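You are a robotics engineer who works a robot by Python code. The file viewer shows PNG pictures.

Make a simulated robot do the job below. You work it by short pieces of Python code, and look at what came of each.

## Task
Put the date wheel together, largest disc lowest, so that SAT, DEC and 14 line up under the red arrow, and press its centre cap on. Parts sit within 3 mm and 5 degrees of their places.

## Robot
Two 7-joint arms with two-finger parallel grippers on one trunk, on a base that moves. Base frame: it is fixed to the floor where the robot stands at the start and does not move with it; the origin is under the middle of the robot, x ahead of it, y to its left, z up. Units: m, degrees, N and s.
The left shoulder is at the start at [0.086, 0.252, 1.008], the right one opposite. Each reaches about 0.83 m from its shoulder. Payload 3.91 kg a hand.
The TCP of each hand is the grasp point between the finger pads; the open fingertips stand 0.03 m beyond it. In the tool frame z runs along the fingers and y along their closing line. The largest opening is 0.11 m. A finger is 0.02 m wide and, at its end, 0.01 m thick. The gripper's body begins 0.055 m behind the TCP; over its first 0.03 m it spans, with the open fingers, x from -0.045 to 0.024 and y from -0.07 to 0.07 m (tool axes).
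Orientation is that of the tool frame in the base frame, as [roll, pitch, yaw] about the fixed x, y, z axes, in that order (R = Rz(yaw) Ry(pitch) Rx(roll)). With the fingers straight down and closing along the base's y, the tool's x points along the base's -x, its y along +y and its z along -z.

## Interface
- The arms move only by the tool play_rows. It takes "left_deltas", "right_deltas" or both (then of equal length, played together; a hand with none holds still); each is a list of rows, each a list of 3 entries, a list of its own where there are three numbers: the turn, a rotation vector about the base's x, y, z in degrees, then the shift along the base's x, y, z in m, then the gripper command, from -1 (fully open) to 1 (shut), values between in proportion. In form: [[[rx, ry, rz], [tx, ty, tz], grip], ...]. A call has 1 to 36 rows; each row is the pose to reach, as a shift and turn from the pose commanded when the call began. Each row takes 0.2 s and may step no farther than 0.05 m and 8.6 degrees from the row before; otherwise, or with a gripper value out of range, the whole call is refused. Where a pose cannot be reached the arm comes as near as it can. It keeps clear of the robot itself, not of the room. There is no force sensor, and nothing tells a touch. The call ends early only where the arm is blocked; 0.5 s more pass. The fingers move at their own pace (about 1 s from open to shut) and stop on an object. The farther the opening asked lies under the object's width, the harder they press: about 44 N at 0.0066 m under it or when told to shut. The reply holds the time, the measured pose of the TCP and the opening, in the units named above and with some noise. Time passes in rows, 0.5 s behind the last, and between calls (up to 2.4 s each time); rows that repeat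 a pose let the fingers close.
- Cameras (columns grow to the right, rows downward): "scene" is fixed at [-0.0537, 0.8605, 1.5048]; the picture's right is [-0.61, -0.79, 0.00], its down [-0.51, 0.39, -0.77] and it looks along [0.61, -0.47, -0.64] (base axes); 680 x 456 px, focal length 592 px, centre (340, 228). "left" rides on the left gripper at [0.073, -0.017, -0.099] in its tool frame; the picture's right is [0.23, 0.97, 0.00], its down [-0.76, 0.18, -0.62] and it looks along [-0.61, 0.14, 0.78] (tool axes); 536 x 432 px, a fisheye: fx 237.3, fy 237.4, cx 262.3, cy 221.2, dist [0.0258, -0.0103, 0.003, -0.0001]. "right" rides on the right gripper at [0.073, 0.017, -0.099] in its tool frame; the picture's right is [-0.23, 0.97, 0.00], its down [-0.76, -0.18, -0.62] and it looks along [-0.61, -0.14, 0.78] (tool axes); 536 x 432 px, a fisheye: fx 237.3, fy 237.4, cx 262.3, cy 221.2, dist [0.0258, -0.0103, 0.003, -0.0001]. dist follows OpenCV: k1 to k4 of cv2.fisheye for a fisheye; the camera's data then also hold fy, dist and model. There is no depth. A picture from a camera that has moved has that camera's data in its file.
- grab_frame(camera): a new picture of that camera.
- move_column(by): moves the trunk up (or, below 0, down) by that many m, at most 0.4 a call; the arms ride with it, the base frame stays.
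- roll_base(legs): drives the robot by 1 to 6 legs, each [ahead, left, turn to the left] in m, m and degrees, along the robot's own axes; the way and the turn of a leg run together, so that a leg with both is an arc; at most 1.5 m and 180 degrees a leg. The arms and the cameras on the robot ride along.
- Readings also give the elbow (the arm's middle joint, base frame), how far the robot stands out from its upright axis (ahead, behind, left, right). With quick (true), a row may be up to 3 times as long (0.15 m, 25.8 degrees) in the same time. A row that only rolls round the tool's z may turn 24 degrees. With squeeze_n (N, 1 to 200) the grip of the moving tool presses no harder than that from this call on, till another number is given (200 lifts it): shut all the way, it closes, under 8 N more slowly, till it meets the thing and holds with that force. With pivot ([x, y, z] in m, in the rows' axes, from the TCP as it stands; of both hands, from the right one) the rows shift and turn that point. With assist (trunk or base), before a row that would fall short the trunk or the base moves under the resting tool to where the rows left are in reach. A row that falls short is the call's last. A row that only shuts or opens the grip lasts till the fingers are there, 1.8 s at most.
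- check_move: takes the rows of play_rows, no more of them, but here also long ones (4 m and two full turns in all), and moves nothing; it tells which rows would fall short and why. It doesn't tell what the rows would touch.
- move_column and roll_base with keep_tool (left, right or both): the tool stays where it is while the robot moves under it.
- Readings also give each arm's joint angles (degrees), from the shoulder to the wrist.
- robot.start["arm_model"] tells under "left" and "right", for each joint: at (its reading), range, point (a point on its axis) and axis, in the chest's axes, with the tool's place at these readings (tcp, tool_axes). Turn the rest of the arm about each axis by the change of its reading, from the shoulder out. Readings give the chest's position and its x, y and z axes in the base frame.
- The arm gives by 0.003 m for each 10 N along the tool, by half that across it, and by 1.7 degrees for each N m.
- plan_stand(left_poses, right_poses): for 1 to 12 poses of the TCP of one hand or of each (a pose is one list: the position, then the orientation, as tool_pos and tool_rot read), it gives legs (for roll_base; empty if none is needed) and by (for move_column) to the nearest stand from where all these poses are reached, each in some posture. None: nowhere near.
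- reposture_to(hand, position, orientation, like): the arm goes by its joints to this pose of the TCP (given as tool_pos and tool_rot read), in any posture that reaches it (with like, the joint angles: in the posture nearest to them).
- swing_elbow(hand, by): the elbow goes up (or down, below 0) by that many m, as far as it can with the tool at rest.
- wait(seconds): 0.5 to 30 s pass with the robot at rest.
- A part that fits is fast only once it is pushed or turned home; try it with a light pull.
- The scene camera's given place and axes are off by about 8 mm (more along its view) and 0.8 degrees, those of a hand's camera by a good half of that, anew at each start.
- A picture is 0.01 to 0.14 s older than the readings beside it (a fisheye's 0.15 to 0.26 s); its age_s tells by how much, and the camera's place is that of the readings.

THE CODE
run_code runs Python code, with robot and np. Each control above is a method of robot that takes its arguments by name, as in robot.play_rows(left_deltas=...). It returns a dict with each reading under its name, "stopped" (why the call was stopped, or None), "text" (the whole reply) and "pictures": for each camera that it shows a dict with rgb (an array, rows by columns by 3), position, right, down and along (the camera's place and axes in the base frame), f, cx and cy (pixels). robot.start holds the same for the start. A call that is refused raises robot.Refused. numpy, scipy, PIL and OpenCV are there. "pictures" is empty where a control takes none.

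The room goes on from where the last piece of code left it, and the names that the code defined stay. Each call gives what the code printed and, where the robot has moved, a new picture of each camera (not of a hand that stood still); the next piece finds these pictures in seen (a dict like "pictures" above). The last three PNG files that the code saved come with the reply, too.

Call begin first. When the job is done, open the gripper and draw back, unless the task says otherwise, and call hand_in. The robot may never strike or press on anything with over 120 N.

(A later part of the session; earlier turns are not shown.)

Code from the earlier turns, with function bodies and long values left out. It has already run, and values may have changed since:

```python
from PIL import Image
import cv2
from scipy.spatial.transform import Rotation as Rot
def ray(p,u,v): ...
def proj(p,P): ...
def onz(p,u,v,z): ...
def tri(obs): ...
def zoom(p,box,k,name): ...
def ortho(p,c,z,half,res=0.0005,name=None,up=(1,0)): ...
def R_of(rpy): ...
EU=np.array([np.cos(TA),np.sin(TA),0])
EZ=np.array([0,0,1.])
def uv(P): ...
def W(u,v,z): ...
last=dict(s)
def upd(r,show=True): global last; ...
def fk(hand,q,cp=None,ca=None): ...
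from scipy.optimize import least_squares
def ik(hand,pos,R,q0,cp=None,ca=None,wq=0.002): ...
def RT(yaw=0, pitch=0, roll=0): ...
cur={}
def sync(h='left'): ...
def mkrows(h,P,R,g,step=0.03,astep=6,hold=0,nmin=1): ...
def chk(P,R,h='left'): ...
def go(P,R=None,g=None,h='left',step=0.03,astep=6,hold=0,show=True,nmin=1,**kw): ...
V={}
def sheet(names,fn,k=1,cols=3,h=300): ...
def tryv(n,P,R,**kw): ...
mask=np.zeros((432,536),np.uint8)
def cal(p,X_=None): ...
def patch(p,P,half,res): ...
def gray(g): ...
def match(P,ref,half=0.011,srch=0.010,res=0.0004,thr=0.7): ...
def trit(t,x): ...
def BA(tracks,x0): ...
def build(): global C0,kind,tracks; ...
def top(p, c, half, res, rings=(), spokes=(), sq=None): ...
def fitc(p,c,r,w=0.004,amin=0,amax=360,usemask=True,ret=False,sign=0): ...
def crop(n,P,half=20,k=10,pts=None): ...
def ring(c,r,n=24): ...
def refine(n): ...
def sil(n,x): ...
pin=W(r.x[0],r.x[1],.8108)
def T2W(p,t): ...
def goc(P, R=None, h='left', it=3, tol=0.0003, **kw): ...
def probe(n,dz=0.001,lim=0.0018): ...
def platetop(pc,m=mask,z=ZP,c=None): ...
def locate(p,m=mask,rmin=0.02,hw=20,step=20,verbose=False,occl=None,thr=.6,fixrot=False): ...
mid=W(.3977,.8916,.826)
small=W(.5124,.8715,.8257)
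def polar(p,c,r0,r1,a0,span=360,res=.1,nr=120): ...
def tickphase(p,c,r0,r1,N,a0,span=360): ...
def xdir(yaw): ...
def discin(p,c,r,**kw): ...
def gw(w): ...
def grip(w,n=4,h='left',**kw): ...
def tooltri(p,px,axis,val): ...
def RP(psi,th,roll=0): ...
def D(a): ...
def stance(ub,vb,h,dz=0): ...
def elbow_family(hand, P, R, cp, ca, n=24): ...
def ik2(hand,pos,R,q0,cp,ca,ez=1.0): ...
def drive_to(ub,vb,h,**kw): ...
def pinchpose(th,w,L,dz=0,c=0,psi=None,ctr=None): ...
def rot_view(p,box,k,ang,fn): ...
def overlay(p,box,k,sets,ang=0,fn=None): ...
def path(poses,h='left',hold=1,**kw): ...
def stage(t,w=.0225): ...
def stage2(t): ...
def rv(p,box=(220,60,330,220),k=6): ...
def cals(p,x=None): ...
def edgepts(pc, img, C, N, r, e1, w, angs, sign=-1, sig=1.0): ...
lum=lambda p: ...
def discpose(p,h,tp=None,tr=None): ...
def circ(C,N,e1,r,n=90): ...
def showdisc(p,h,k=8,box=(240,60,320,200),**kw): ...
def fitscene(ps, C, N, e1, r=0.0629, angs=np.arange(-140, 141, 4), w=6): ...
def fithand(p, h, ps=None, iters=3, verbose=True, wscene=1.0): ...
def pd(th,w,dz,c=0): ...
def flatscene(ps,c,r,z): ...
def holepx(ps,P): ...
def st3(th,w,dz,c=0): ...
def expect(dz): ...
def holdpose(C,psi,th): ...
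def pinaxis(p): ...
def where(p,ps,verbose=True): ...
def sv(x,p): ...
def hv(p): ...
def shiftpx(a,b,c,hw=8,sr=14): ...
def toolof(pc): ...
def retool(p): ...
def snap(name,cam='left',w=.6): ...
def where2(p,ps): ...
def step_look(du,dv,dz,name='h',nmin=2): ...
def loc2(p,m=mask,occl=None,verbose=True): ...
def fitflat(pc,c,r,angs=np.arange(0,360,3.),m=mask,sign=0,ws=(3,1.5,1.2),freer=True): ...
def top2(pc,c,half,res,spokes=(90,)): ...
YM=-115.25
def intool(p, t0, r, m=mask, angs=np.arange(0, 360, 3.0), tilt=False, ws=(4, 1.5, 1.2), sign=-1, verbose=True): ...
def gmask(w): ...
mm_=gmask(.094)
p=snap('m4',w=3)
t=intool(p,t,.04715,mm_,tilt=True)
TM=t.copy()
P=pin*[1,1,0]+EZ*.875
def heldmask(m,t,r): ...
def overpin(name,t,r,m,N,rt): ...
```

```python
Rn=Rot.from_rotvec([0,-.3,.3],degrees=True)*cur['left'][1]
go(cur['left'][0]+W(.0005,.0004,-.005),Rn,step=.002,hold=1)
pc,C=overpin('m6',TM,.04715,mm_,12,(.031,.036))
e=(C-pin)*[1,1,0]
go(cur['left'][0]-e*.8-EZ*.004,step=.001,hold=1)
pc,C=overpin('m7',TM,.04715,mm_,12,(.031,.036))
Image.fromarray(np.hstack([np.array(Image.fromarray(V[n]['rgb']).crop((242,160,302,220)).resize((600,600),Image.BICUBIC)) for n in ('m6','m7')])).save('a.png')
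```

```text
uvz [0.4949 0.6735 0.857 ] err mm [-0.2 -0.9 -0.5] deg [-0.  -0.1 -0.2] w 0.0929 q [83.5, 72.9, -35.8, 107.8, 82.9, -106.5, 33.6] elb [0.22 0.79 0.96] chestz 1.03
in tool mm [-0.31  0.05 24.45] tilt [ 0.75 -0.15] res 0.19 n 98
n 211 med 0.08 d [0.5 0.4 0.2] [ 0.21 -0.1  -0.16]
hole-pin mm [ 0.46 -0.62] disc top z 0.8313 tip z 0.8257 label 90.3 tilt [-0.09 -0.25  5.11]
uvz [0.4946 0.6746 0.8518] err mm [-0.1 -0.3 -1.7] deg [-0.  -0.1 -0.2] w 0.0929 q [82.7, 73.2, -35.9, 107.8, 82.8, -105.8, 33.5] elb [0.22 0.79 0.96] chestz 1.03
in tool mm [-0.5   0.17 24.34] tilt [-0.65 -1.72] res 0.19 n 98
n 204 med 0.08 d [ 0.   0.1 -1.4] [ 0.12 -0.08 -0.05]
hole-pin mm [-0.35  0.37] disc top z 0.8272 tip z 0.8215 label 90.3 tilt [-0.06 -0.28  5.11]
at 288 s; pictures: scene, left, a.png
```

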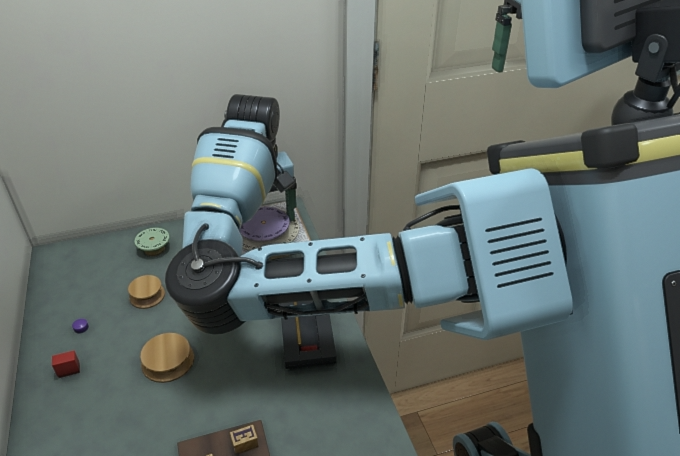

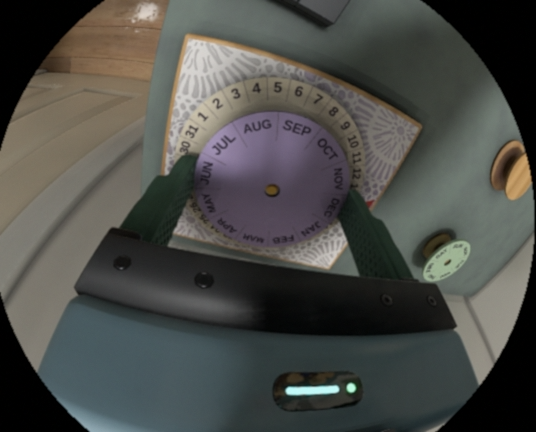

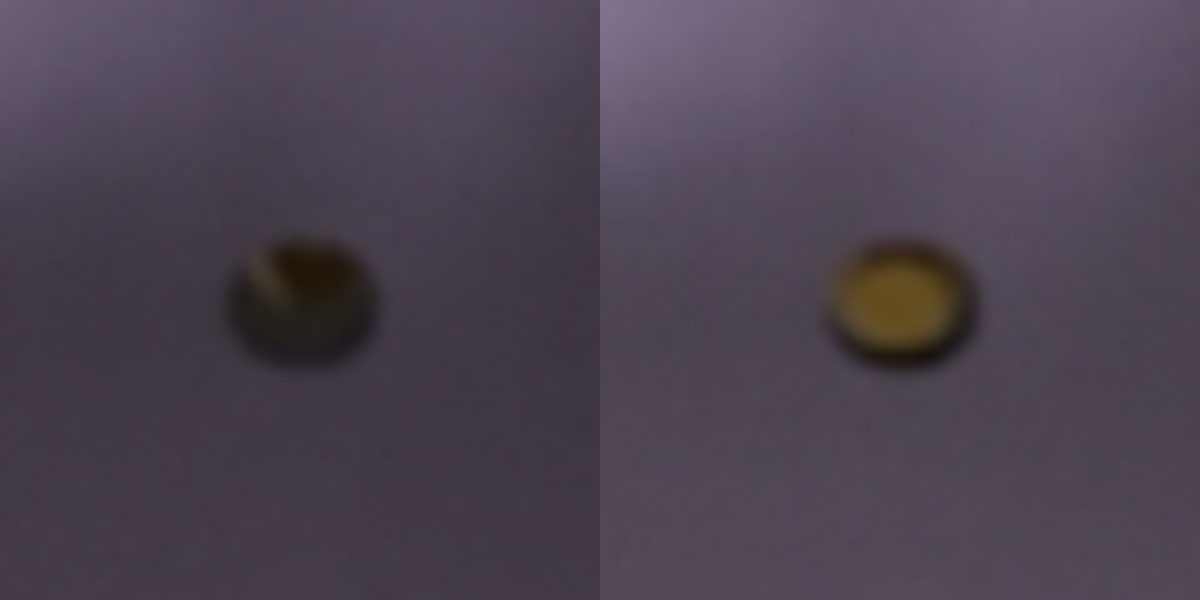

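```python
go(cur['left'][0]+W(.0002,-.0002,-.004),step=.001,hold=1)
pc,C=overpin('m8',TM,.04715,mm_,12,(.031,.036))
dz=.8148-(pc['tp'][2]-.0304)
go(cur['left'][0]-(C-pin)*[.5,.5,0]+EZ*dz,step=.001,hold=1)
pc,C=overpin('m9',TM,.04715,mm_,12,(.031,.036))
if pc['tp'][2]-.0304<.8165:
    grip(.103,n=4,squeeze_n=200)
    go(cur['left'][0]+EZ*.04,step=.005)
    go(W(.47,.675,.90),RT(0),g=-1)
    p=snap('m10');pc=loc2(p)
    print('14',tickphase(pc,pin+EZ*.003,.0485,.052,31,90.1),'DEC',tickphase(pc,pin+EZ*.006,.031,.036,12,90.1))
    Image.fromarray(top2(pc,pin+EZ*.006,.09,.00018)).save('a.png')
```

```text
uvz [0.4944 0.6736 0.8484] err mm [-0.5 -1.1 -1.1] deg [-0.  -0.1 -0.2] w 0.0929 q [82.3, 73.2, -36.0, 107.8, 82.5, -105.3, 33.4] elb [0.22 0.79 0.96] chestz 1.03
in tool mm [-0.49  0.19 24.45] tilt [ 0.03 -1.62] res 0.20 n 98
n 192 med 0.09 d [ 0.2 -0.2  0.4] [ 0.13 -0.13 -0.04]
hole-pin mm [0.11 0.04] disc top z 0.8236 tip z 0.8180 label 90.3 tilt [-0.06 -0.3   5.11]
uvz [0.4942 0.6743 0.847 ] err mm [-0.7 -0.4  0.7] deg [-0.  -0.1 -0.2] w 0.0929 q [82.0, 73.2, -36.1, 107.9, 82.4, -104.9, 33.4] elb [0.21 0.79 0.96] chestz 1.03
in tool mm [-0.37  0.08 24.75] tilt [0.16 0.22] res 0.18 n 98
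n 184 med 0.09 d [-0.2 -0.2  0.1] [ 0.07 -0.2   0.04]
hole-pin mm [ 0.19 -0.2 ] disc top z 0.8209 tip z 0.8153 label 90.3 tilt [-0.08 -0.26  5.1 ]
width 0.1031 None
uvz [0.4957 0.6738 0.8873] err mm [ 0.9 -0.9  1. ] deg [-0.  -0.1 -0.2] w 0.1031 q [92.4, 73.4, -40.2, 107.0, 86.2, -109.8, 34.3] elb [0.23 0.79 0.97] chestz 1.0252
uvz [0.47   0.6734 0.8999] err mm [ 0.  -1.6 -0.1] deg [ 0.1 -0.1 -0.4] w 0.1098 q [91.6, 77.6, -38.4, 111.4, 90.3, -110.0, 30.6] elb [0.21 0.8  0.99] chestz 1.0251
n 315 med 0.06 d [-0.7 -0.7  0.5] [ 0.1  -0.06 -0.01]
14 90.19354838709674 DEC 90.19999999999995
at 297 s; pictures: scene, left, a.png
```

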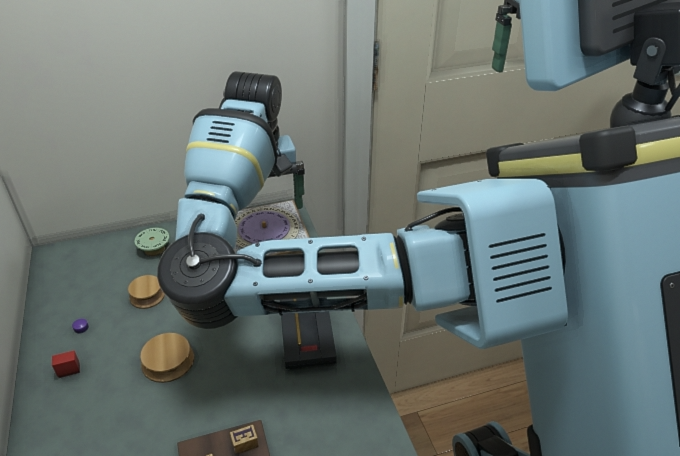

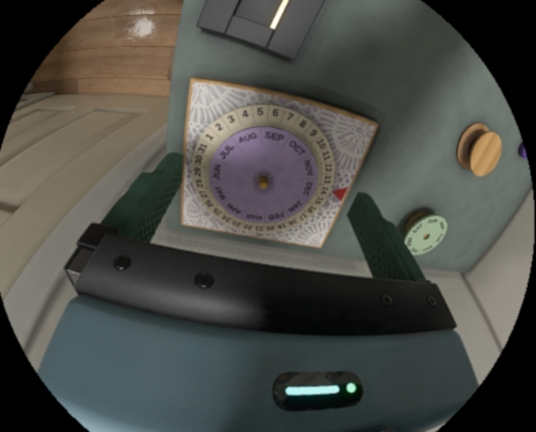

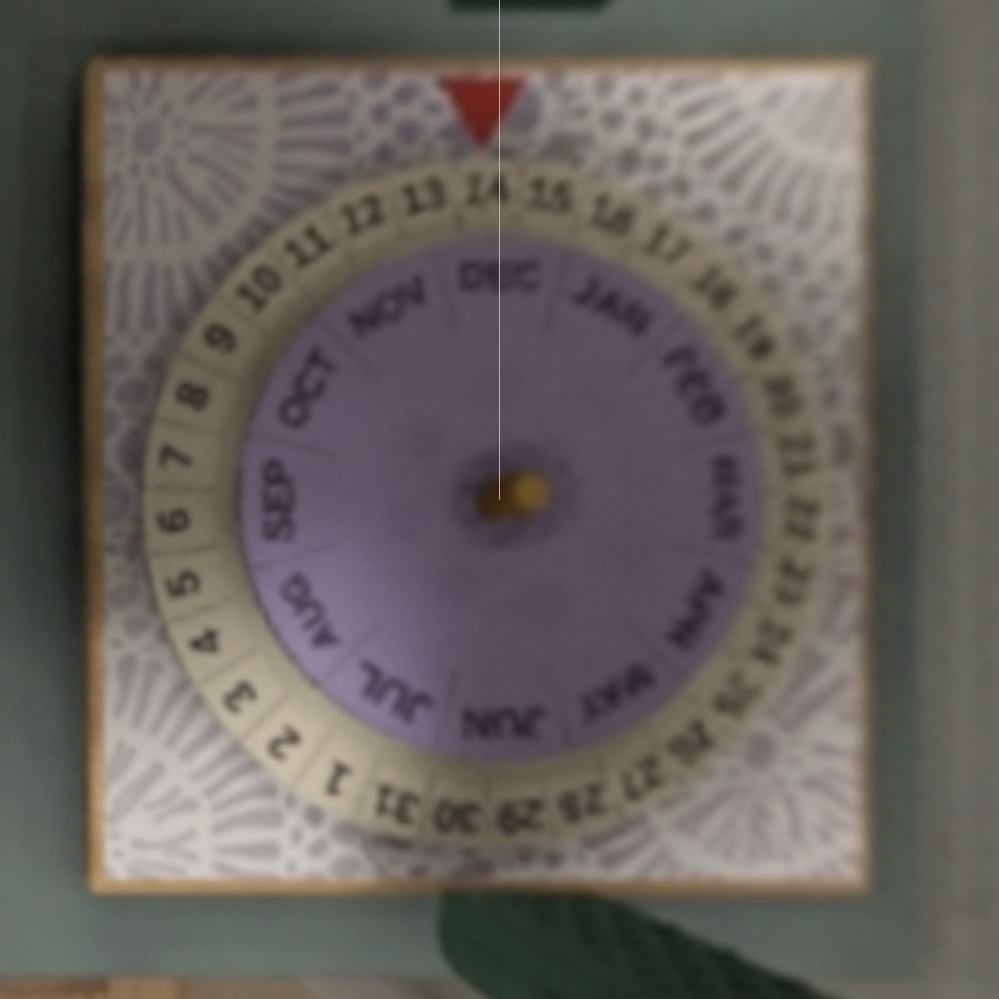

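```python
go(W(.42,.86,.89),RT(0),g=gw(.08))
p=snap('s0');pc=cal(p);m80=gmask(.08)
c,r,res,n=fitflat(pc,mid-EZ*.003,.028,m=m80,sign=-1,ws=(4,2,1.2));print('mid stand',uv(c),r,res,n);mstand=c
P=small*[1,1,0]+EZ*.882;chk(P,RT(0));go(P,RT(0),step=.015)
p=snap('s1');t=intool(p,[0,0,.056],.0297,m80)
Image.fromarray(top2(pc,mid-EZ*.003,.05,.0002,())).save('a.png')
```

```text
uvz [0.4199 0.8601 0.8898] err mm [-0.1  0.1 -0.2] deg [ 0.1 -0.1 -0.2] w 0.08 q [81.7, 97.5, -41.5, 90.5, 95.2, -95.4, -4.5] elb [0.12 0.81 1.05] chestz 1.0252
mid stand [0.3971 0.891  0.823 ] 0.028203830027825016 0.5212812421912548 120
every row is in reach
uvz [0.5121 0.871  0.8826] err mm [-0.3 -0.5  0.6] deg [ 0.2 -0.1 -0.2] w 0.08 q [96.5, 73.8, -39.2, 69.5, 73.9, -108.7, -10.5] elb [0.23 0.79 0.98] chestz 1.0247
in tool mm [-0.48  1.23 56.38] tilt [ 0. -0.] res 0.10 n 120
at 302 s; pictures: scene, left, a.png
```

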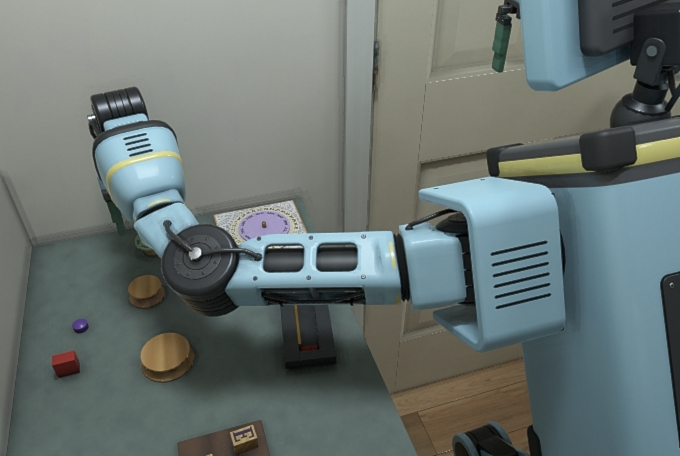

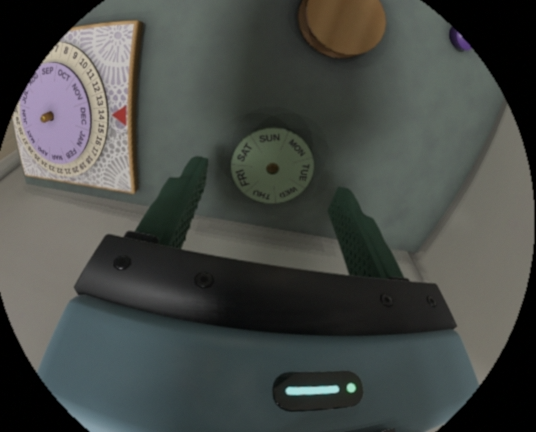

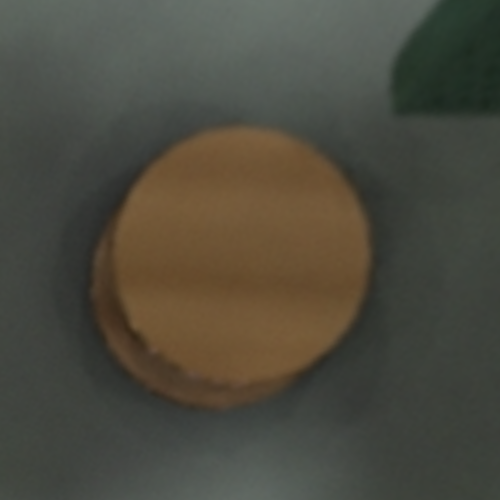

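```python
def pickdisc(t,r,m,name,zt=.0252,sq=10):
    R=cur['left'][1];d=R.apply([t[0],t[1],t[2]-zt-.006])
    go(cur['left'][0]+d,step=.006,hold=1)
    p=snap(name+'a');t=intool(p,[0,0,zt+.006],r,m)
    go(cur['left'][0]+R.apply([t[0],t[1],t[2]-zt]),step=.003,hold=1)
    p=snap(name+'b');t=intool(p,[0,0,zt],r,m)
    assert abs(t[2]-zt)<.0015 and np.hypot(t[0],t[1])<.002
    grip(0,n=8,squeeze_n=sq);mh=gmask(2*r)
    go(cur['left'][0]+EZ*.008,step=.002,hold=1)
    p=snap(name+'c');t=intool(p,t,r,mh,tilt=True)
    p=snap(name+'d',w=2);t=intool(p,t,r,mh,tilt=True);print('width',last['left_grip_width'])
    return t,mh,p
TS,ms_,p=pickdisc(t,.0297,m80,'s2')
print('SAT',tickphase(cal(p),T2W(p,TS[:3]),.015,.019,7,250))
zoom(p,(180,110,380,260),7,'a.png')
```

```text
uvz [0.5127 0.8713 0.8565] err mm [-0.2 -1.4 -0.3] deg [ 0.2 -0.1 -0.2] w 0.08 q [92.7, 74.1, -39.4, 69.4, 74.8, -104.8, -10.5] elb [0.22 0.79 0.98] chestz 1.0248
in tool mm [ 1.2  -0.48 30.84] tilt [-0. -0.] res 0.11 n 120
uvz [0.5126 0.8714 0.851 ] err mm [ 0.9 -0.9 -0.2] deg [ 0.2 -0.1 -0.2] w 0.08 q [91.7, 74.4, -39.3, 69.7, 75.2, -103.9, -10.3] elb [0.22 0.79 0.97] chestz 1.0248
in tool mm [ 0.45 -0.83 25.31] tilt [ 0. -0.] res 0.13 n 120
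width 0.0573 None
uvz [0.5105 0.8712 0.8572] err mm [-1.1 -1.1 -2. ] deg [ 0.2 -0.2 -0.2] w 0.0573 q [92.4, 74.4, -39.1, 70.0, 75.0, -104.9, -10.2] elb [0.22 0.79 0.98] chestz 1.0248
in tool mm [ 0.09 -0.07 26.97] tilt [-0.38 -2.79] res 0.14 n 92
in tool mm [ 0.06 -0.04 27.03] tilt [-0.44 -2.96] res 0.15 n 91
width 0.0573
SAT 250.88571428571467
at 312 s; pictures: scene, left, a.png
```

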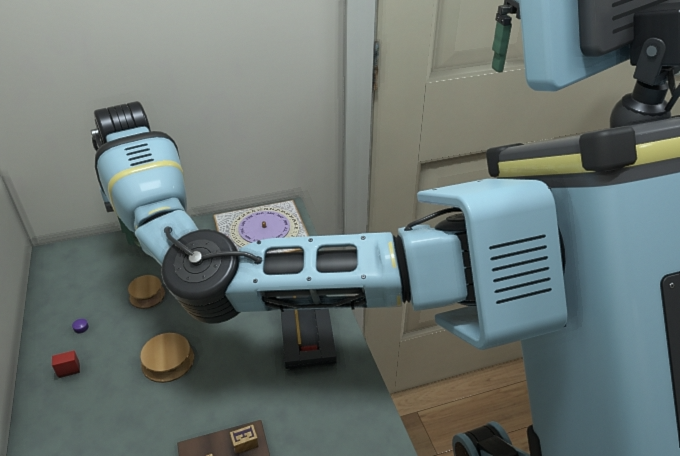

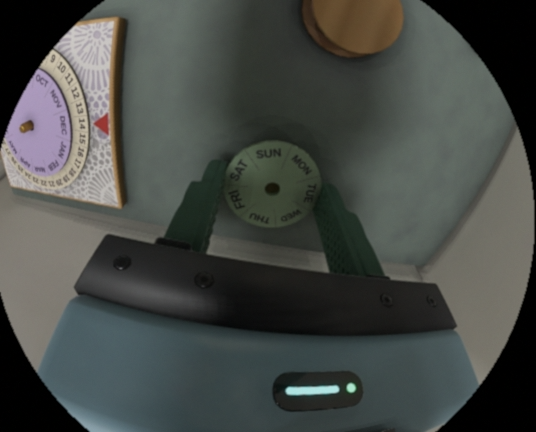

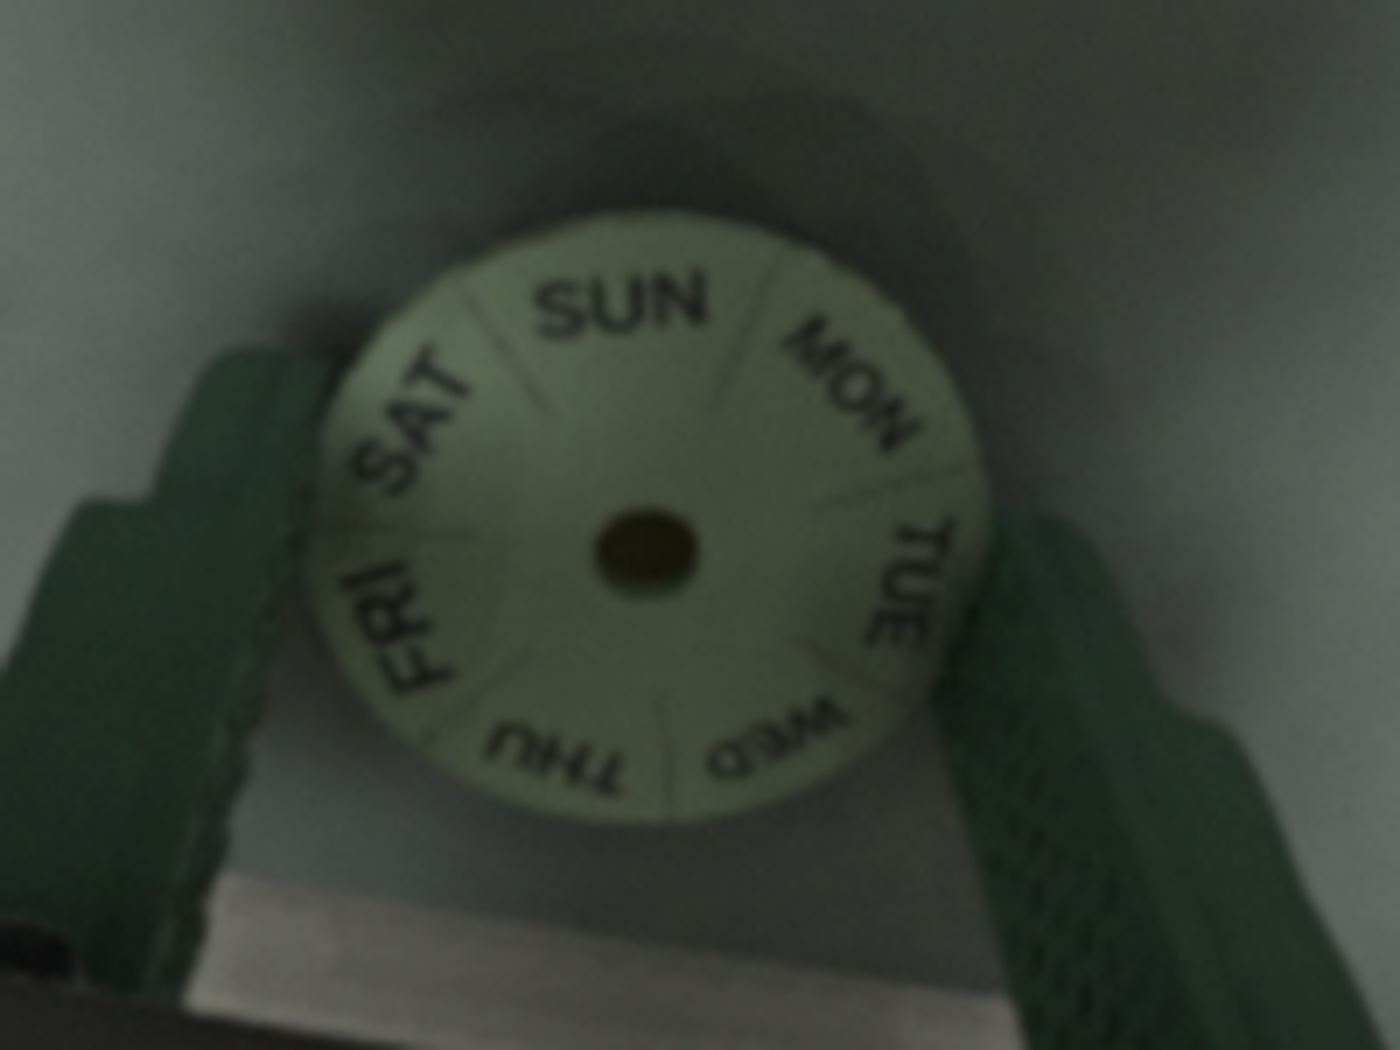

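```python
for c in ((269,154),(238,170),(302,165),(260,218),(290,215),(272,189)):
    print(c,shiftpx(V['s2b'],V['s2c'],c,7,4),shiftpx(V['s2c'],V['s2d'],c,7,4))
print(intool(V['s2d'],TS[:3],.0297,ms_))
ims=[]
for n in('s2b','s2d'):
    im=np.array(Image.fromarray(V[n]['rgb']).crop((200,125,345,245)).resize((870,720),Image.LANCZOS)).astype(float);ims.append(np.clip(im*2,0,255).astype(np.uint8))
Image.fromarray(np.hstack(ims)).save('a.png')
```

```text
(269, 154) (array([1., 0.]), 0.99) (array([0., 0.]), 1.0)
(238, 170) (array([1., 0.]), 0.98) (array([0., 0.]), 1.0)
(302, 165) (array([1., 0.]), 0.99) (array([0., 0.]), 0.99)
(260, 218) (array([1.25, 0.  ]), 0.99) (array([0., 0.]), 0.99)
(290, 215) (array([1.25, 0.  ]), 0.98) (array([0., 0.]), 0.99)
(272, 189) (array([ 1.  , -0.25]), 0.97) (array([0., 0.]), 1.0)
in tool mm [ 0.79 -0.12 24.95] tilt [-0. -0.] res 0.18 n 90
[ 0.0008 -0.0001  0.025  -0.0008 -0.001 ]
at 312 s; pictures: a.png
```

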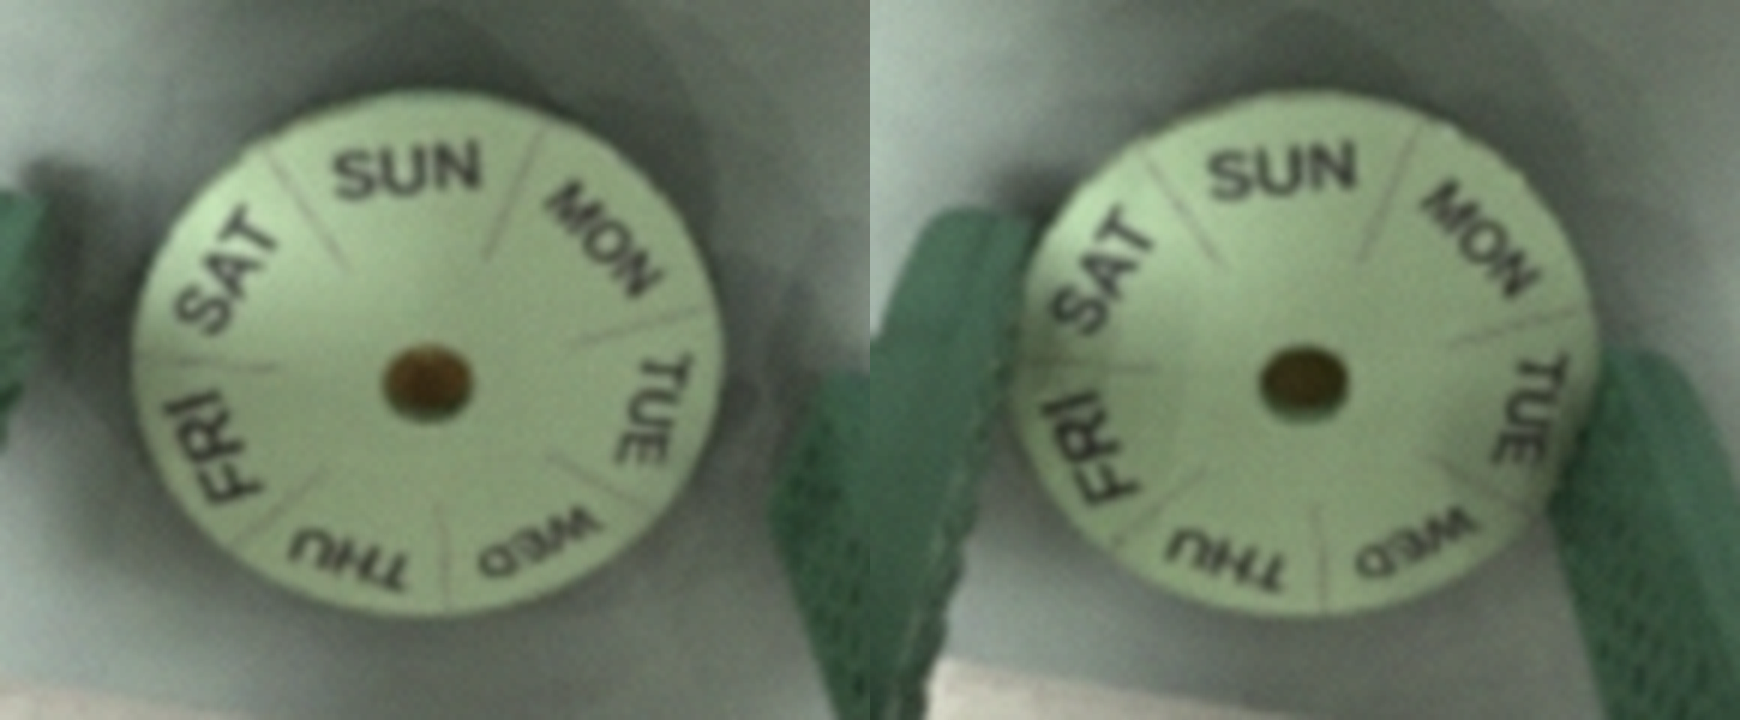

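```python
TS=np.array([.0006,-.0001,.0253,0,0])
go(cur['left'][0]+EZ*.02,step=.01)
go(mid*[1,1,0]+EZ*.878,step=.015)
go(cur['left'][0],RT(-80),astep=5)
go(mid*[1,1,0]+EZ*.8585-RT(-80).apply(TS[:3])*[1,1,0],step=.005,hold=1)
p=snap('s3');print('disc',uv(T2W(p,TS[:3])),'stand',uv(mid))
go(cur['left'][0]-EZ*.0065,step=.002,hold=1)
p=snap('s4');print([shiftpx(V['s2d'],p,c,7,4) for c in ((269,154),(260,218))])
grip(.078,n=4,squeeze_n=200)
p=snap('s5');print([shiftpx(V['s2d'],p,c,7,4) for c in ((269,154),(260,218))])
go(cur['left'][0]+EZ*.03,step=.006)
go(cur['left'][0],RT(0),astep=8);go(cur['left'][0],RT(80),astep=8,hold=1)
p=snap('s6');t=intool(p,[0,0,.056],.0297,m80)
print('centre',uv(T2W(p,t[:3])),'SAT',tickphase(cal(p),T2W(p,t[:3]),.015,.019,7,170))
```

```text
uvz [0.5117 0.8721 0.8787] err mm [ 0.  -0.1 -0.5] deg [ 0.2 -0.2 -0.2] w 0.0573 q [95.5, 73.7, -38.4, 69.2, 73.6, -108.3, -10.9] elb [0.23 0.79 0.98] chestz 1.0248
uvz [0.3983 0.8914 0.8781] err mm [ 0.6 -0.2  0.1] deg [ 0.2 -0.2 -0.2] w 0.0573 q [79.8, 101.6, -45.5, 87.4, 98.1, -90.2, -10.9] elb [0.1  0.8  1.06] chestz 1.0248
uvz [0.3992 0.8902 0.8773] err mm [ 1.5 -1.4 -0.7] deg [-0.1  0.  -0. ] w 0.0573 q [79.7, 101.7, -45.5, 87.5, 98.4, -90.3, -90.6] elb [0.1  0.8  1.06] chestz 1.0248
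uvz [0.3969 0.8912 0.8577] err mm [-1.   0.2 -0.8] deg [-0.1  0.   0.1] w 0.0573 q [78.7, 101.8, -48.1, 88.0, 98.7, -86.7, -90.5] elb [0.1  0.81 1.06] chestz 1.0248
disc [0.3976 0.8912 0.8323] stand [0.3977 0.8916 0.826 ]
uvz [0.3992 0.8911 0.8513] err mm [ 1.3  0.  -0.7] deg [-0.1  0.   0.1] w 0.0573 q [78.4, 101.7, -48.9, 88.0, 98.8, -85.6, -90.5] elb [0.1  0.81 1.06] chestz 1.0249
[(array([0.  , 0.25]), 0.98), (array([0., 0.]), 0.88)]
width 0.0773 None
[(array([-0.25,  0.25]), 0.97), (array([0.  , 0.25]), 0.86)]
uvz [0.3982 0.8912 0.8813] err mm [ 0.3  0.2 -0.7] deg [-0.1  0.1 -0.4] w 0.0773 q [79.2, 101.7, -44.4, 87.4, 98.5, -90.9, -91.0] elb [0.1  0.8  1.06] chestz 1.0248
uvz [0.3979 0.891  0.8809] err mm [ 0.   0.  -1.1] deg [-0.  -0.1 -0.2] w 0.0773 q [79.6, 101.8, -44.7, 87.6, 98.3, -90.8, -10.6] elb [0.1  0.8  1.06] chestz 1.0259
uvz [0.3978 0.8913 0.8813] err mm [-0.1  0.3 -0.7] deg [ 0.   0.2 -0. ] w 0.0773 q [79.9, 101.1, -45.7, 87.3, 97.7, -90.7, 69.5] elb [0.1  0.81 1.07] chestz 1.0306
in tool mm [ 0.16 -0.22 55.86] tilt [-0.  0.] res 0.10 n 120
centre [0.3981 0.8913 0.8249] SAT 170.08571428571466
at 331 s; pictures: scene, left
```

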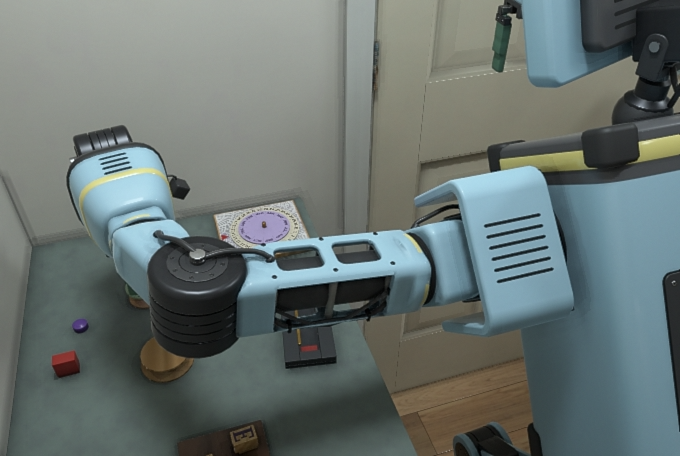

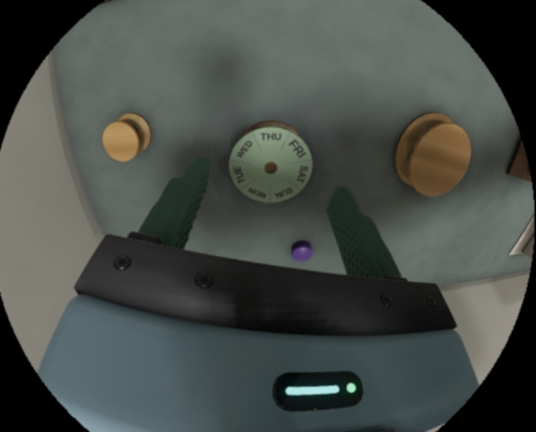

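```python
t2,ms_,p=pickdisc(t,.0297,m80,'s7',zt=.0255,sq=8)
tb=intool(V['s7b'],[0,0,.0255],.0297,m80);td=intool(V['s7d'],[0,0,.0255],.0297,ms_)
print([shiftpx(V['s7b'],V['s7d'],c,7,4) for c in ((272,154),(300,170),(260,218),(272,189))])
TS=np.array([(tb[0]+td[0])/2,td[1],(tb[2]+td[2])/2,0,0]);print(TS)
go(cur['left'][0]+EZ*.03,step=.01)
go(W(.43,.76,.89),RT(0),step=.012,astep=5)
P=pin*[1,1,0]+EZ*.875;chk(P,RT(0));go(P,step=.012)
go(pin*[1,1,0]+EZ*.8625,step=.004,hold=1)
def overpin(name,t,r,m,N,rt,ref):
    p=snap(name);pc=loc2(p,heldmask(m,t,r));C=T2W(pc,t[:3]);a=tickphase(pc,C,*rt,N,90.1)
    print('slip',[shiftpx(ref,p,c,7,4)[0] for c in ((272,154),(260,218))])
    print('hole-pin mm',(uv(C-pin)[:2]*1000).round(2),'disc top z %.4f'%C[2],'tip z %.4f'%(pc['tp'][2]-.0304),'label',round(a,1),'tilt',(pc['tr']*RT(0).inv()).as_rotvec(degrees=True).round(2))
    return pc,C
pc,C=overpin('s8',TS,.0297,ms_,7,(.015,.019),V['s7d'])
zoom(V['s8'],(130,60,430,280),5,'a.png')
```

```text
uvz [0.3981 0.8906 0.8559] err mm [ 0.  -0.3 -1.7] deg [ 0.2  0.2 -0.2] w 0.0773 q [78.6, 101.3, -48.9, 88.1, 98.2, -86.1, 69.6] elb [0.1  0.8  1.06] chestz 1.0306
in tool mm [-0.42 -0.01 30.64] tilt [-0. -0.] res 0.10 n 120
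uvz [0.3982 0.8908 0.8509] err mm [ 0.1 -0.4 -1.6] deg [ 0.2  0.2 -0.2] w 0.0773 q [78.4, 101.1, -49.4, 87.8, 98.2, -85.4, 69.4] elb [0.1  0.8  1.06] chestz 1.0306
in tool mm [ 0.68  0.15 26.24] tilt [-0. -0.] res 0.10 n 120
width 0.0586 None
uvz [0.3995 0.8913 0.8606] err mm [1.3 0.  0.1] deg [ 0.2  0.2 -0.2] w 0.0586 q [78.6, 101.2, -48.2, 87.8, 98.2, -86.9, 69.4] elb [0.1  0.8  1.06] chestz 1.0306
in tool mm [ 0.72 -0.27 25.9 ] tilt [-0.15  0.21] res 0.11 n 91
in tool mm [ 0.57 -0.16 26.29] tilt [-0.21 -0.03] res 0.11 n 91
width 0.0586
in tool mm [ 0.68  0.15 26.24] tilt [-0. -0.] res 0.10 n 120
in tool mm [ 0.59 -0.16 26.25] tilt [-0. -0.] res 0.10 n 91
[(array([-0.5,  0. ]), 0.98), (array([-0.5,  0. ]), 0.99), (array([-0.5,  0. ]), 0.98), (array([-0.75, -0.25]), 0.97)]
[ 0.0006 -0.0002  0.0262  0.      0.    ]
uvz [0.3985 0.8887 0.8908] err mm [ 0.3 -2.6  0.3] deg [ 0.2  0.1 -0.2] w 0.0586 q [79.4, 101.3, -43.9, 87.3, 97.8, -92.0, 69.5] elb [0.1  0.81 1.07] chestz 1.0306
uvz [0.4321 0.7595 0.89  ] err mm [ 2.1 -0.5  0. ] deg [0.1 0.1 0.1] w 0.0586 q [80.8, 94.7, -37.7, 107.5, 95.6, -97.1, 14.9] elb [0.13 0.81 1.04] chestz 1.0269
every row is in reach
uvz [0.4945 0.6733 0.876 ] err mm [-0.  -0.6  1. ] deg [ 0.2  0.  -0.3] w 0.0586 q [87.2, 72.4, -35.8, 107.1, 84.6, -110.1, 28.5] elb [0.23 0.79 0.96] chestz 1.0269
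uvz [0.4951 0.673  0.8626] err mm [ 0.5 -1.   0.1] deg [ 0.1  0.1 -0.3] w 0.0586 q [85.4, 72.8, -36.2, 107.4, 84.0, -108.0, 28.3] elb [0.22 0.79 0.96] chestz 1.0269
n 197 med 0.08 d [-0.3 -0.6  0.6] [ 0.04 -0.05 -0.02]
slip [array([0., 0.]), array([0., 0.])]
hole-pin mm [-1.18 -0.63] disc top z 0.8360 tip z 0.8318 label 89.8 tilt [ 0.    0.19 -0.37]
at 351 s; pictures: scene, left, a.png
```

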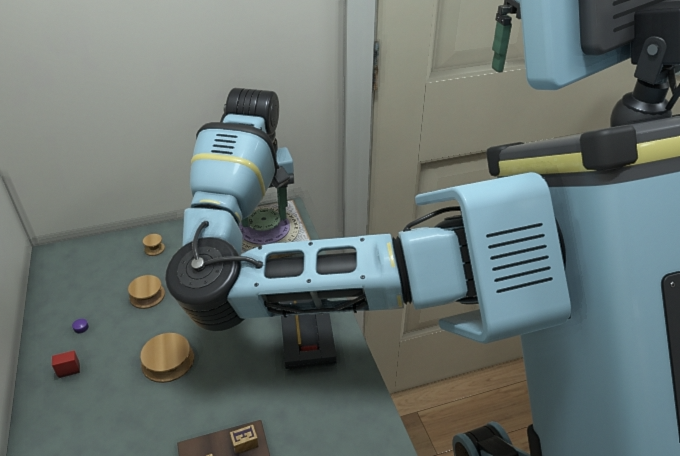

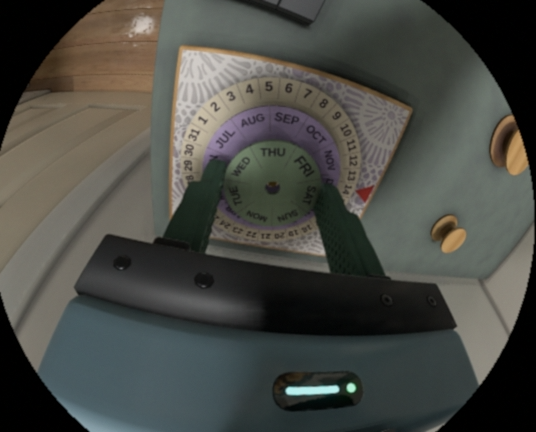

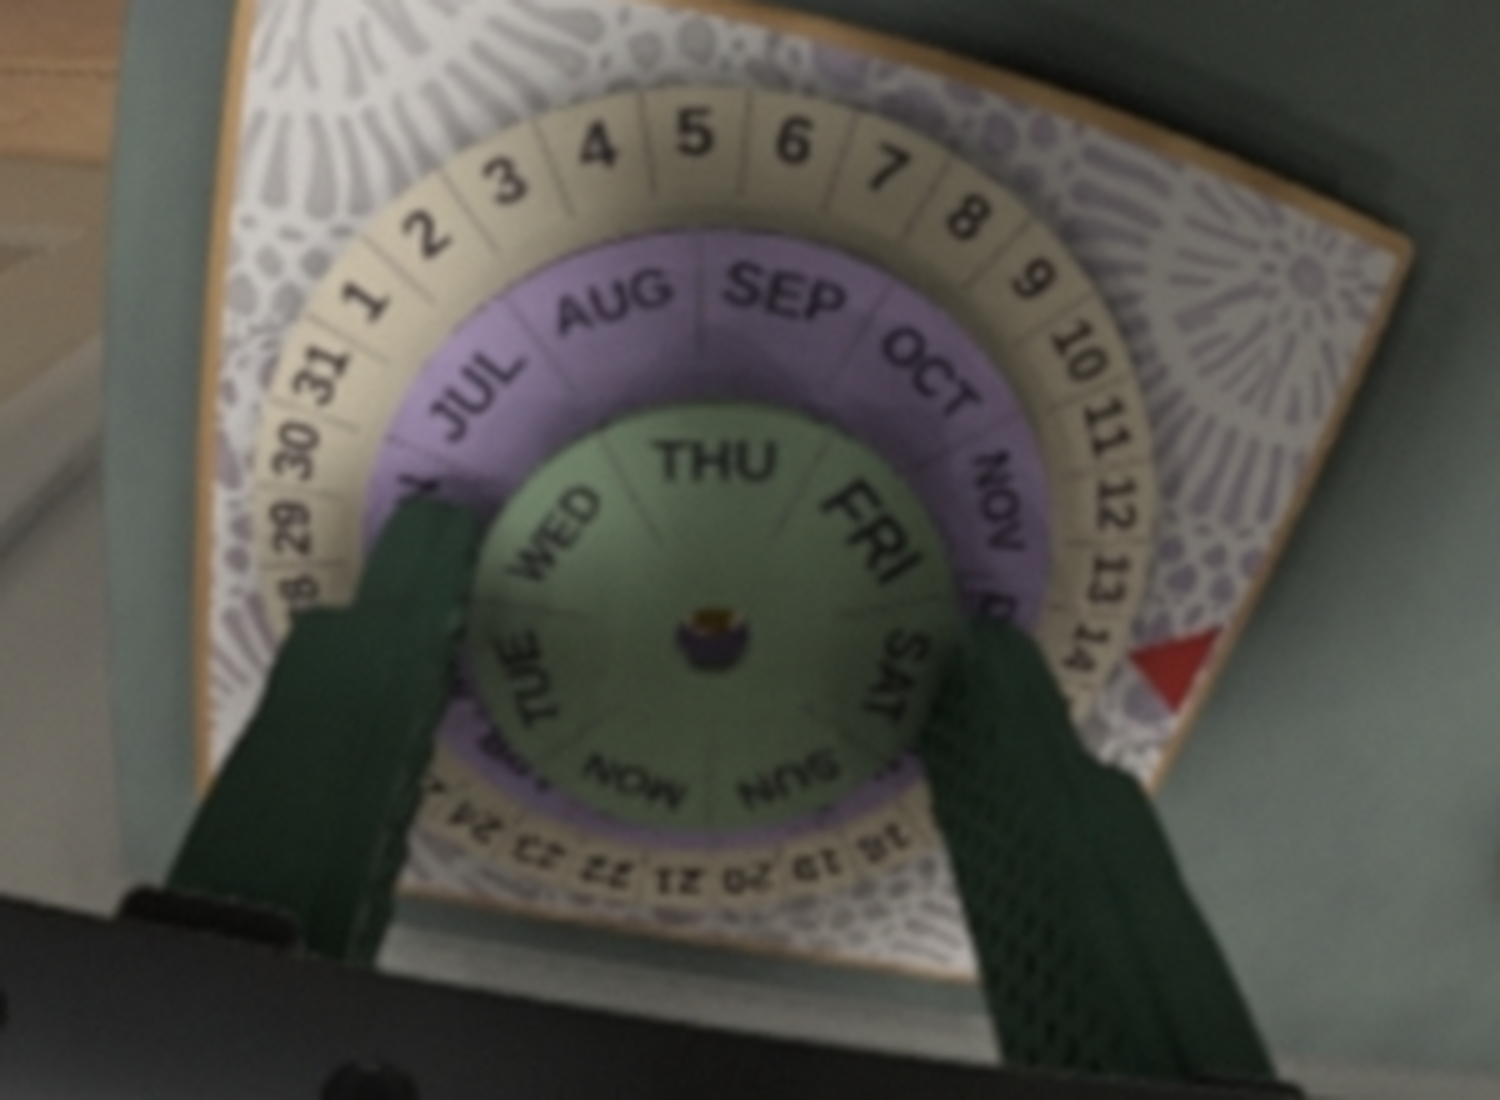

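```python
def fit3(pc,c,r,m,angs=np.arange(0,360,3.),sign=0):
    c=np.array(c,float);img=lum(pc)
    for w in (3,1.5,1.2):
        q,n,g,d=edgepts(pc,img,c,EZ,r,EU,w,angs,sign=sign);qi=q.round().astype(int);ok=m[qi[:,1].clip(0,431),qi[:,0].clip(0,535)]>0
        r_=least_squares(lambda x:((proj(pc,x+r*d)-q)*n).sum(1)[ok],c,x_scale=.001,loss='cauchy',f_scale=.2);c=r_.x
    return c,np.median(abs(r_.fun)),ok.sum()
def zfromlabels(pcs,r,ang0=0,half=.006):
    # height of a lettered ring from two located views
    best=[]
    for z in np.arange(.811,.824,.0005):
        a,b=[polar(q,pin*[1,1,0]+EZ*z,r-.005,r+.005,180,120,.2,40).astype(float).mean(-1) for q in pcs]
        a=a-cv2.GaussianBlur(a,(0,0),8);b=b-cv2.GaussianBlur(b,(0,0),8);best.append(((a*b).sum()/np.sqrt((a*a).sum()*(b*b).sum()),z))
    return max(best)
pa=loc2(V['m10'])
print('big top',zfromlabels([pa,pc],.057),'mid top',zfromlabels([pa,pc],.040))
Rn=Rot.from_rotvec([0,-.2,.3],degrees=True)*cur['left'][1]
go(cur['left'][0]+W(.0008,.0006,-.0045),Rn,step=.002,hold=1)
pc,C=overpin('s9',TS,.0297,ms_,7,(.015,.019),V['s7d'])
go(cur['left'][0]-(C-pin)*[.6,.6,0]-EZ*.004,step=.001,hold=1)
pc,C=overpin('s10',TS,.0297,ms_,7,(.015,.019),V['s7d'])
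Image.fromarray(np.hstack([np.array(Image.fromarray(V[n]['rgb']).crop((242,160,302,220)).resize((600,600),Image.BICUBIC)) for n in ('s9','s10')])).save('a.png')
```

```text
n 315 med 0.06 d [-0.7 -0.7  0.5] [ 0.1  -0.06 -0.01]
big top (np.float64(0.9513678018022722), np.float64(0.8139999999999997)) mid top (np.float64(0.9059562885084821), np.float64(0.8169999999999994))
uvz [0.4964 0.6747 0.8575] err mm [ 1.   0.1 -0.5] deg [-0.   0.4 -0.1] w 0.0586 q [84.8, 72.7, -36.4, 107.1, 83.4, -107.3, 28.5] elb [0.22 0.79 0.96] chestz 1.0269
n 198 med 0.08 d [-0.7 -0.8 -0.5] [0.09 0.02 0.  ]
slip [array([0., 0.]), array([0., 0.])]
hole-pin mm [0.62 0.2 ] disc top z 0.8308 tip z 0.8266 label 90.8 tilt [-0.04  0.18  0.14]
uvz [0.495  0.6749 0.8531] err mm [ 0.   0.4 -0.9] deg [-0.   0.4 -0.1] w 0.0586 q [84.1, 73.0, -36.5, 107.5, 83.4, -106.6, 28.6] elb [0.22 0.79 0.96] chestz 1.0269
n 185 med 0.08 d [ 1.1 -0.8  0.4] [ 0.02 -0.15 -0.08]
slip [array([0., 0.]), array([0., 0.])]
hole-pin mm [-0.7  -0.56] disc top z 0.8269 tip z 0.8228 label 90.7 tilt [-0.05  0.14  0.14]
at 354 s; pictures: scene, left, a.png
```

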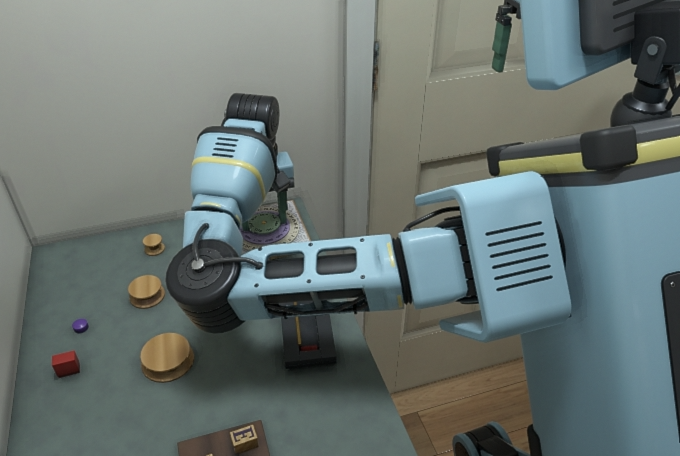

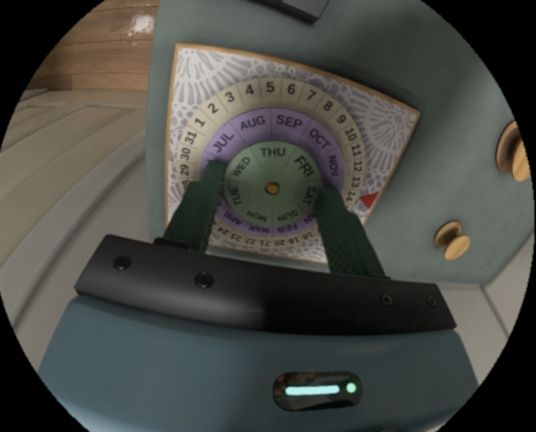

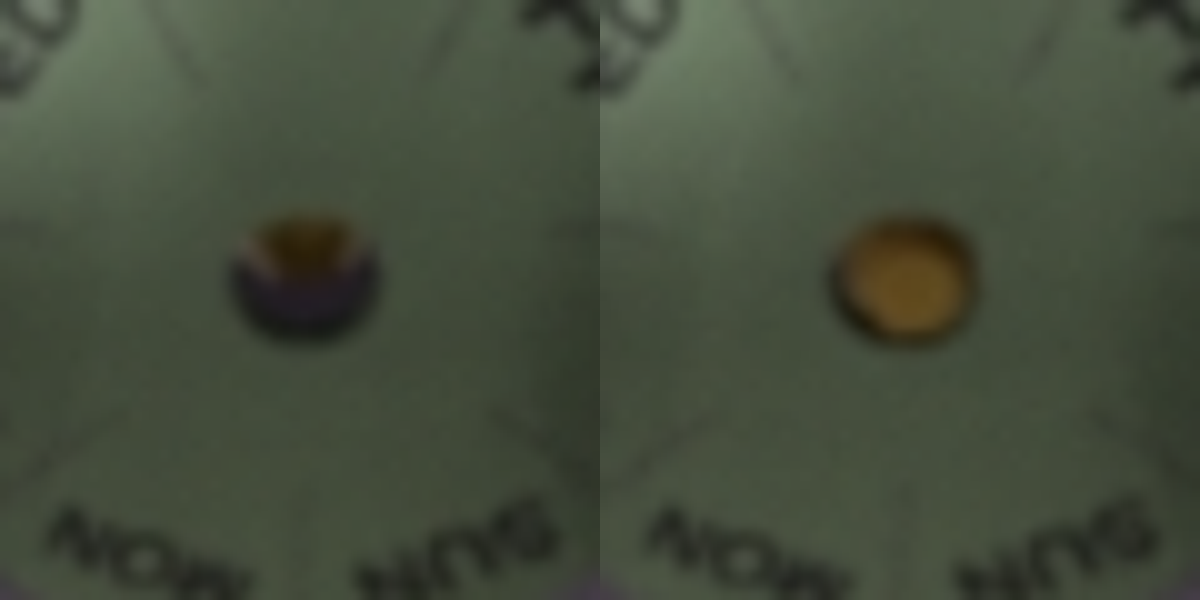

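```python
go(cur['left'][0]+W(.0003,.0003,-.003),Rot.from_rotvec([0,0,-.3],degrees=True)*cur['left'][1],step=.001,hold=1)
pc,C=overpin('s11',TS,.0297,ms_,7,(.015,.019),V['s7d'])
dz=.8181-(pc['tp'][2]-.0304)
go(cur['left'][0]-(C-pin)*[.3,.3,0]+EZ*dz,step=.001,hold=1)
pc,C=overpin('s12',TS,.0297,ms_,7,(.015,.019),V['s7d'])
def labels(pc):
    print('14',round(tickphase(pc,pin+EZ*.0031,.0485,.052,31,90.1),1),'DEC',round(tickphase(pc,pin+EZ*.0062,.0315,.036,12,90.1),1),'SAT',round(tickphase(pc,pin+EZ*.0092,.015,.019,7,90.1),1))
if pc['tp'][2]-.0304<.8198:
    grip(.07,n=4,squeeze_n=200)
    go(cur['left'][0]+EZ*.04,step=.005)
    go(W(.47,.675,.885),RT(0),g=-1)
    p=snap('s13');pc=loc2(p);labels(pc)
    Image.fromarray(top2(pc,pin+EZ*.0092,.09,.00018)).save('a.png')
```

```text
uvz [0.4961 0.6745 0.8494] err mm [ 0.8 -0.3 -1.6] deg [-0.   0.4  0.2] w 0.0586 q [83.8, 73.0, -36.6, 107.3, 83.1, -106.2, 28.4] elb [0.22 0.79 0.96] chestz 1.0269
n 181 med 0.09 d [-1.2 -0.9  0. ] [ 0.09 -0.15 -0.  ]
slip [array([0., 0.]), array([0., 0.])]
hole-pin mm [0.24 0.3 ] disc top z 0.8235 tip z 0.8194 label 90.7 tilt [-0.07  0.16  0.13]
uvz [0.4963 0.6739 0.8492] err mm [ 1.1 -0.8 -0.5] deg [ 0.   0.3 -0.3] w 0.0586 q [83.6, 73.0, -36.7, 107.3, 83.0, -105.9, 27.9] elb [0.22 0.79 0.96] chestz 1.0269
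n 181 med 0.09 d [-0.5 -0.4 -0. ] [-0.   -0.04 -0.09]
slip [array([0., 0.]), array([0., 0.])]
hole-pin mm [0.28 0.33] disc top z 0.8220 tip z 0.8178 label 90.2 tilt [-0.06  0.21 -0.35]
width 0.0695 None
uvz [0.4947 0.674  0.8896] err mm [-0.5 -0.7 -0.1] deg [ 0.   0.3 -0.3] w 0.0695 q [93.5, 73.2, -40.8, 106.5, 86.7, -110.5, 28.9] elb [0.23 0.79 0.97] chestz 1.0249
uvz [0.4689 0.6733 0.8846] err mm [-1.1 -1.7 -0.4] deg [ 0.   0.1 -0.2] w 0.1094 q [89.8, 78.8, -39.8, 112.1, 89.8, -106.9, 30.4] elb [0.2  0.8  0.99] chestz 1.025
n 297 med 0.06 d [0.3 0.1 0.5] [0.1  0.01 0.01]
14 90.3 DEC 90.2 SAT 90.3
at 362 s; pictures: scene, left, a.png
```

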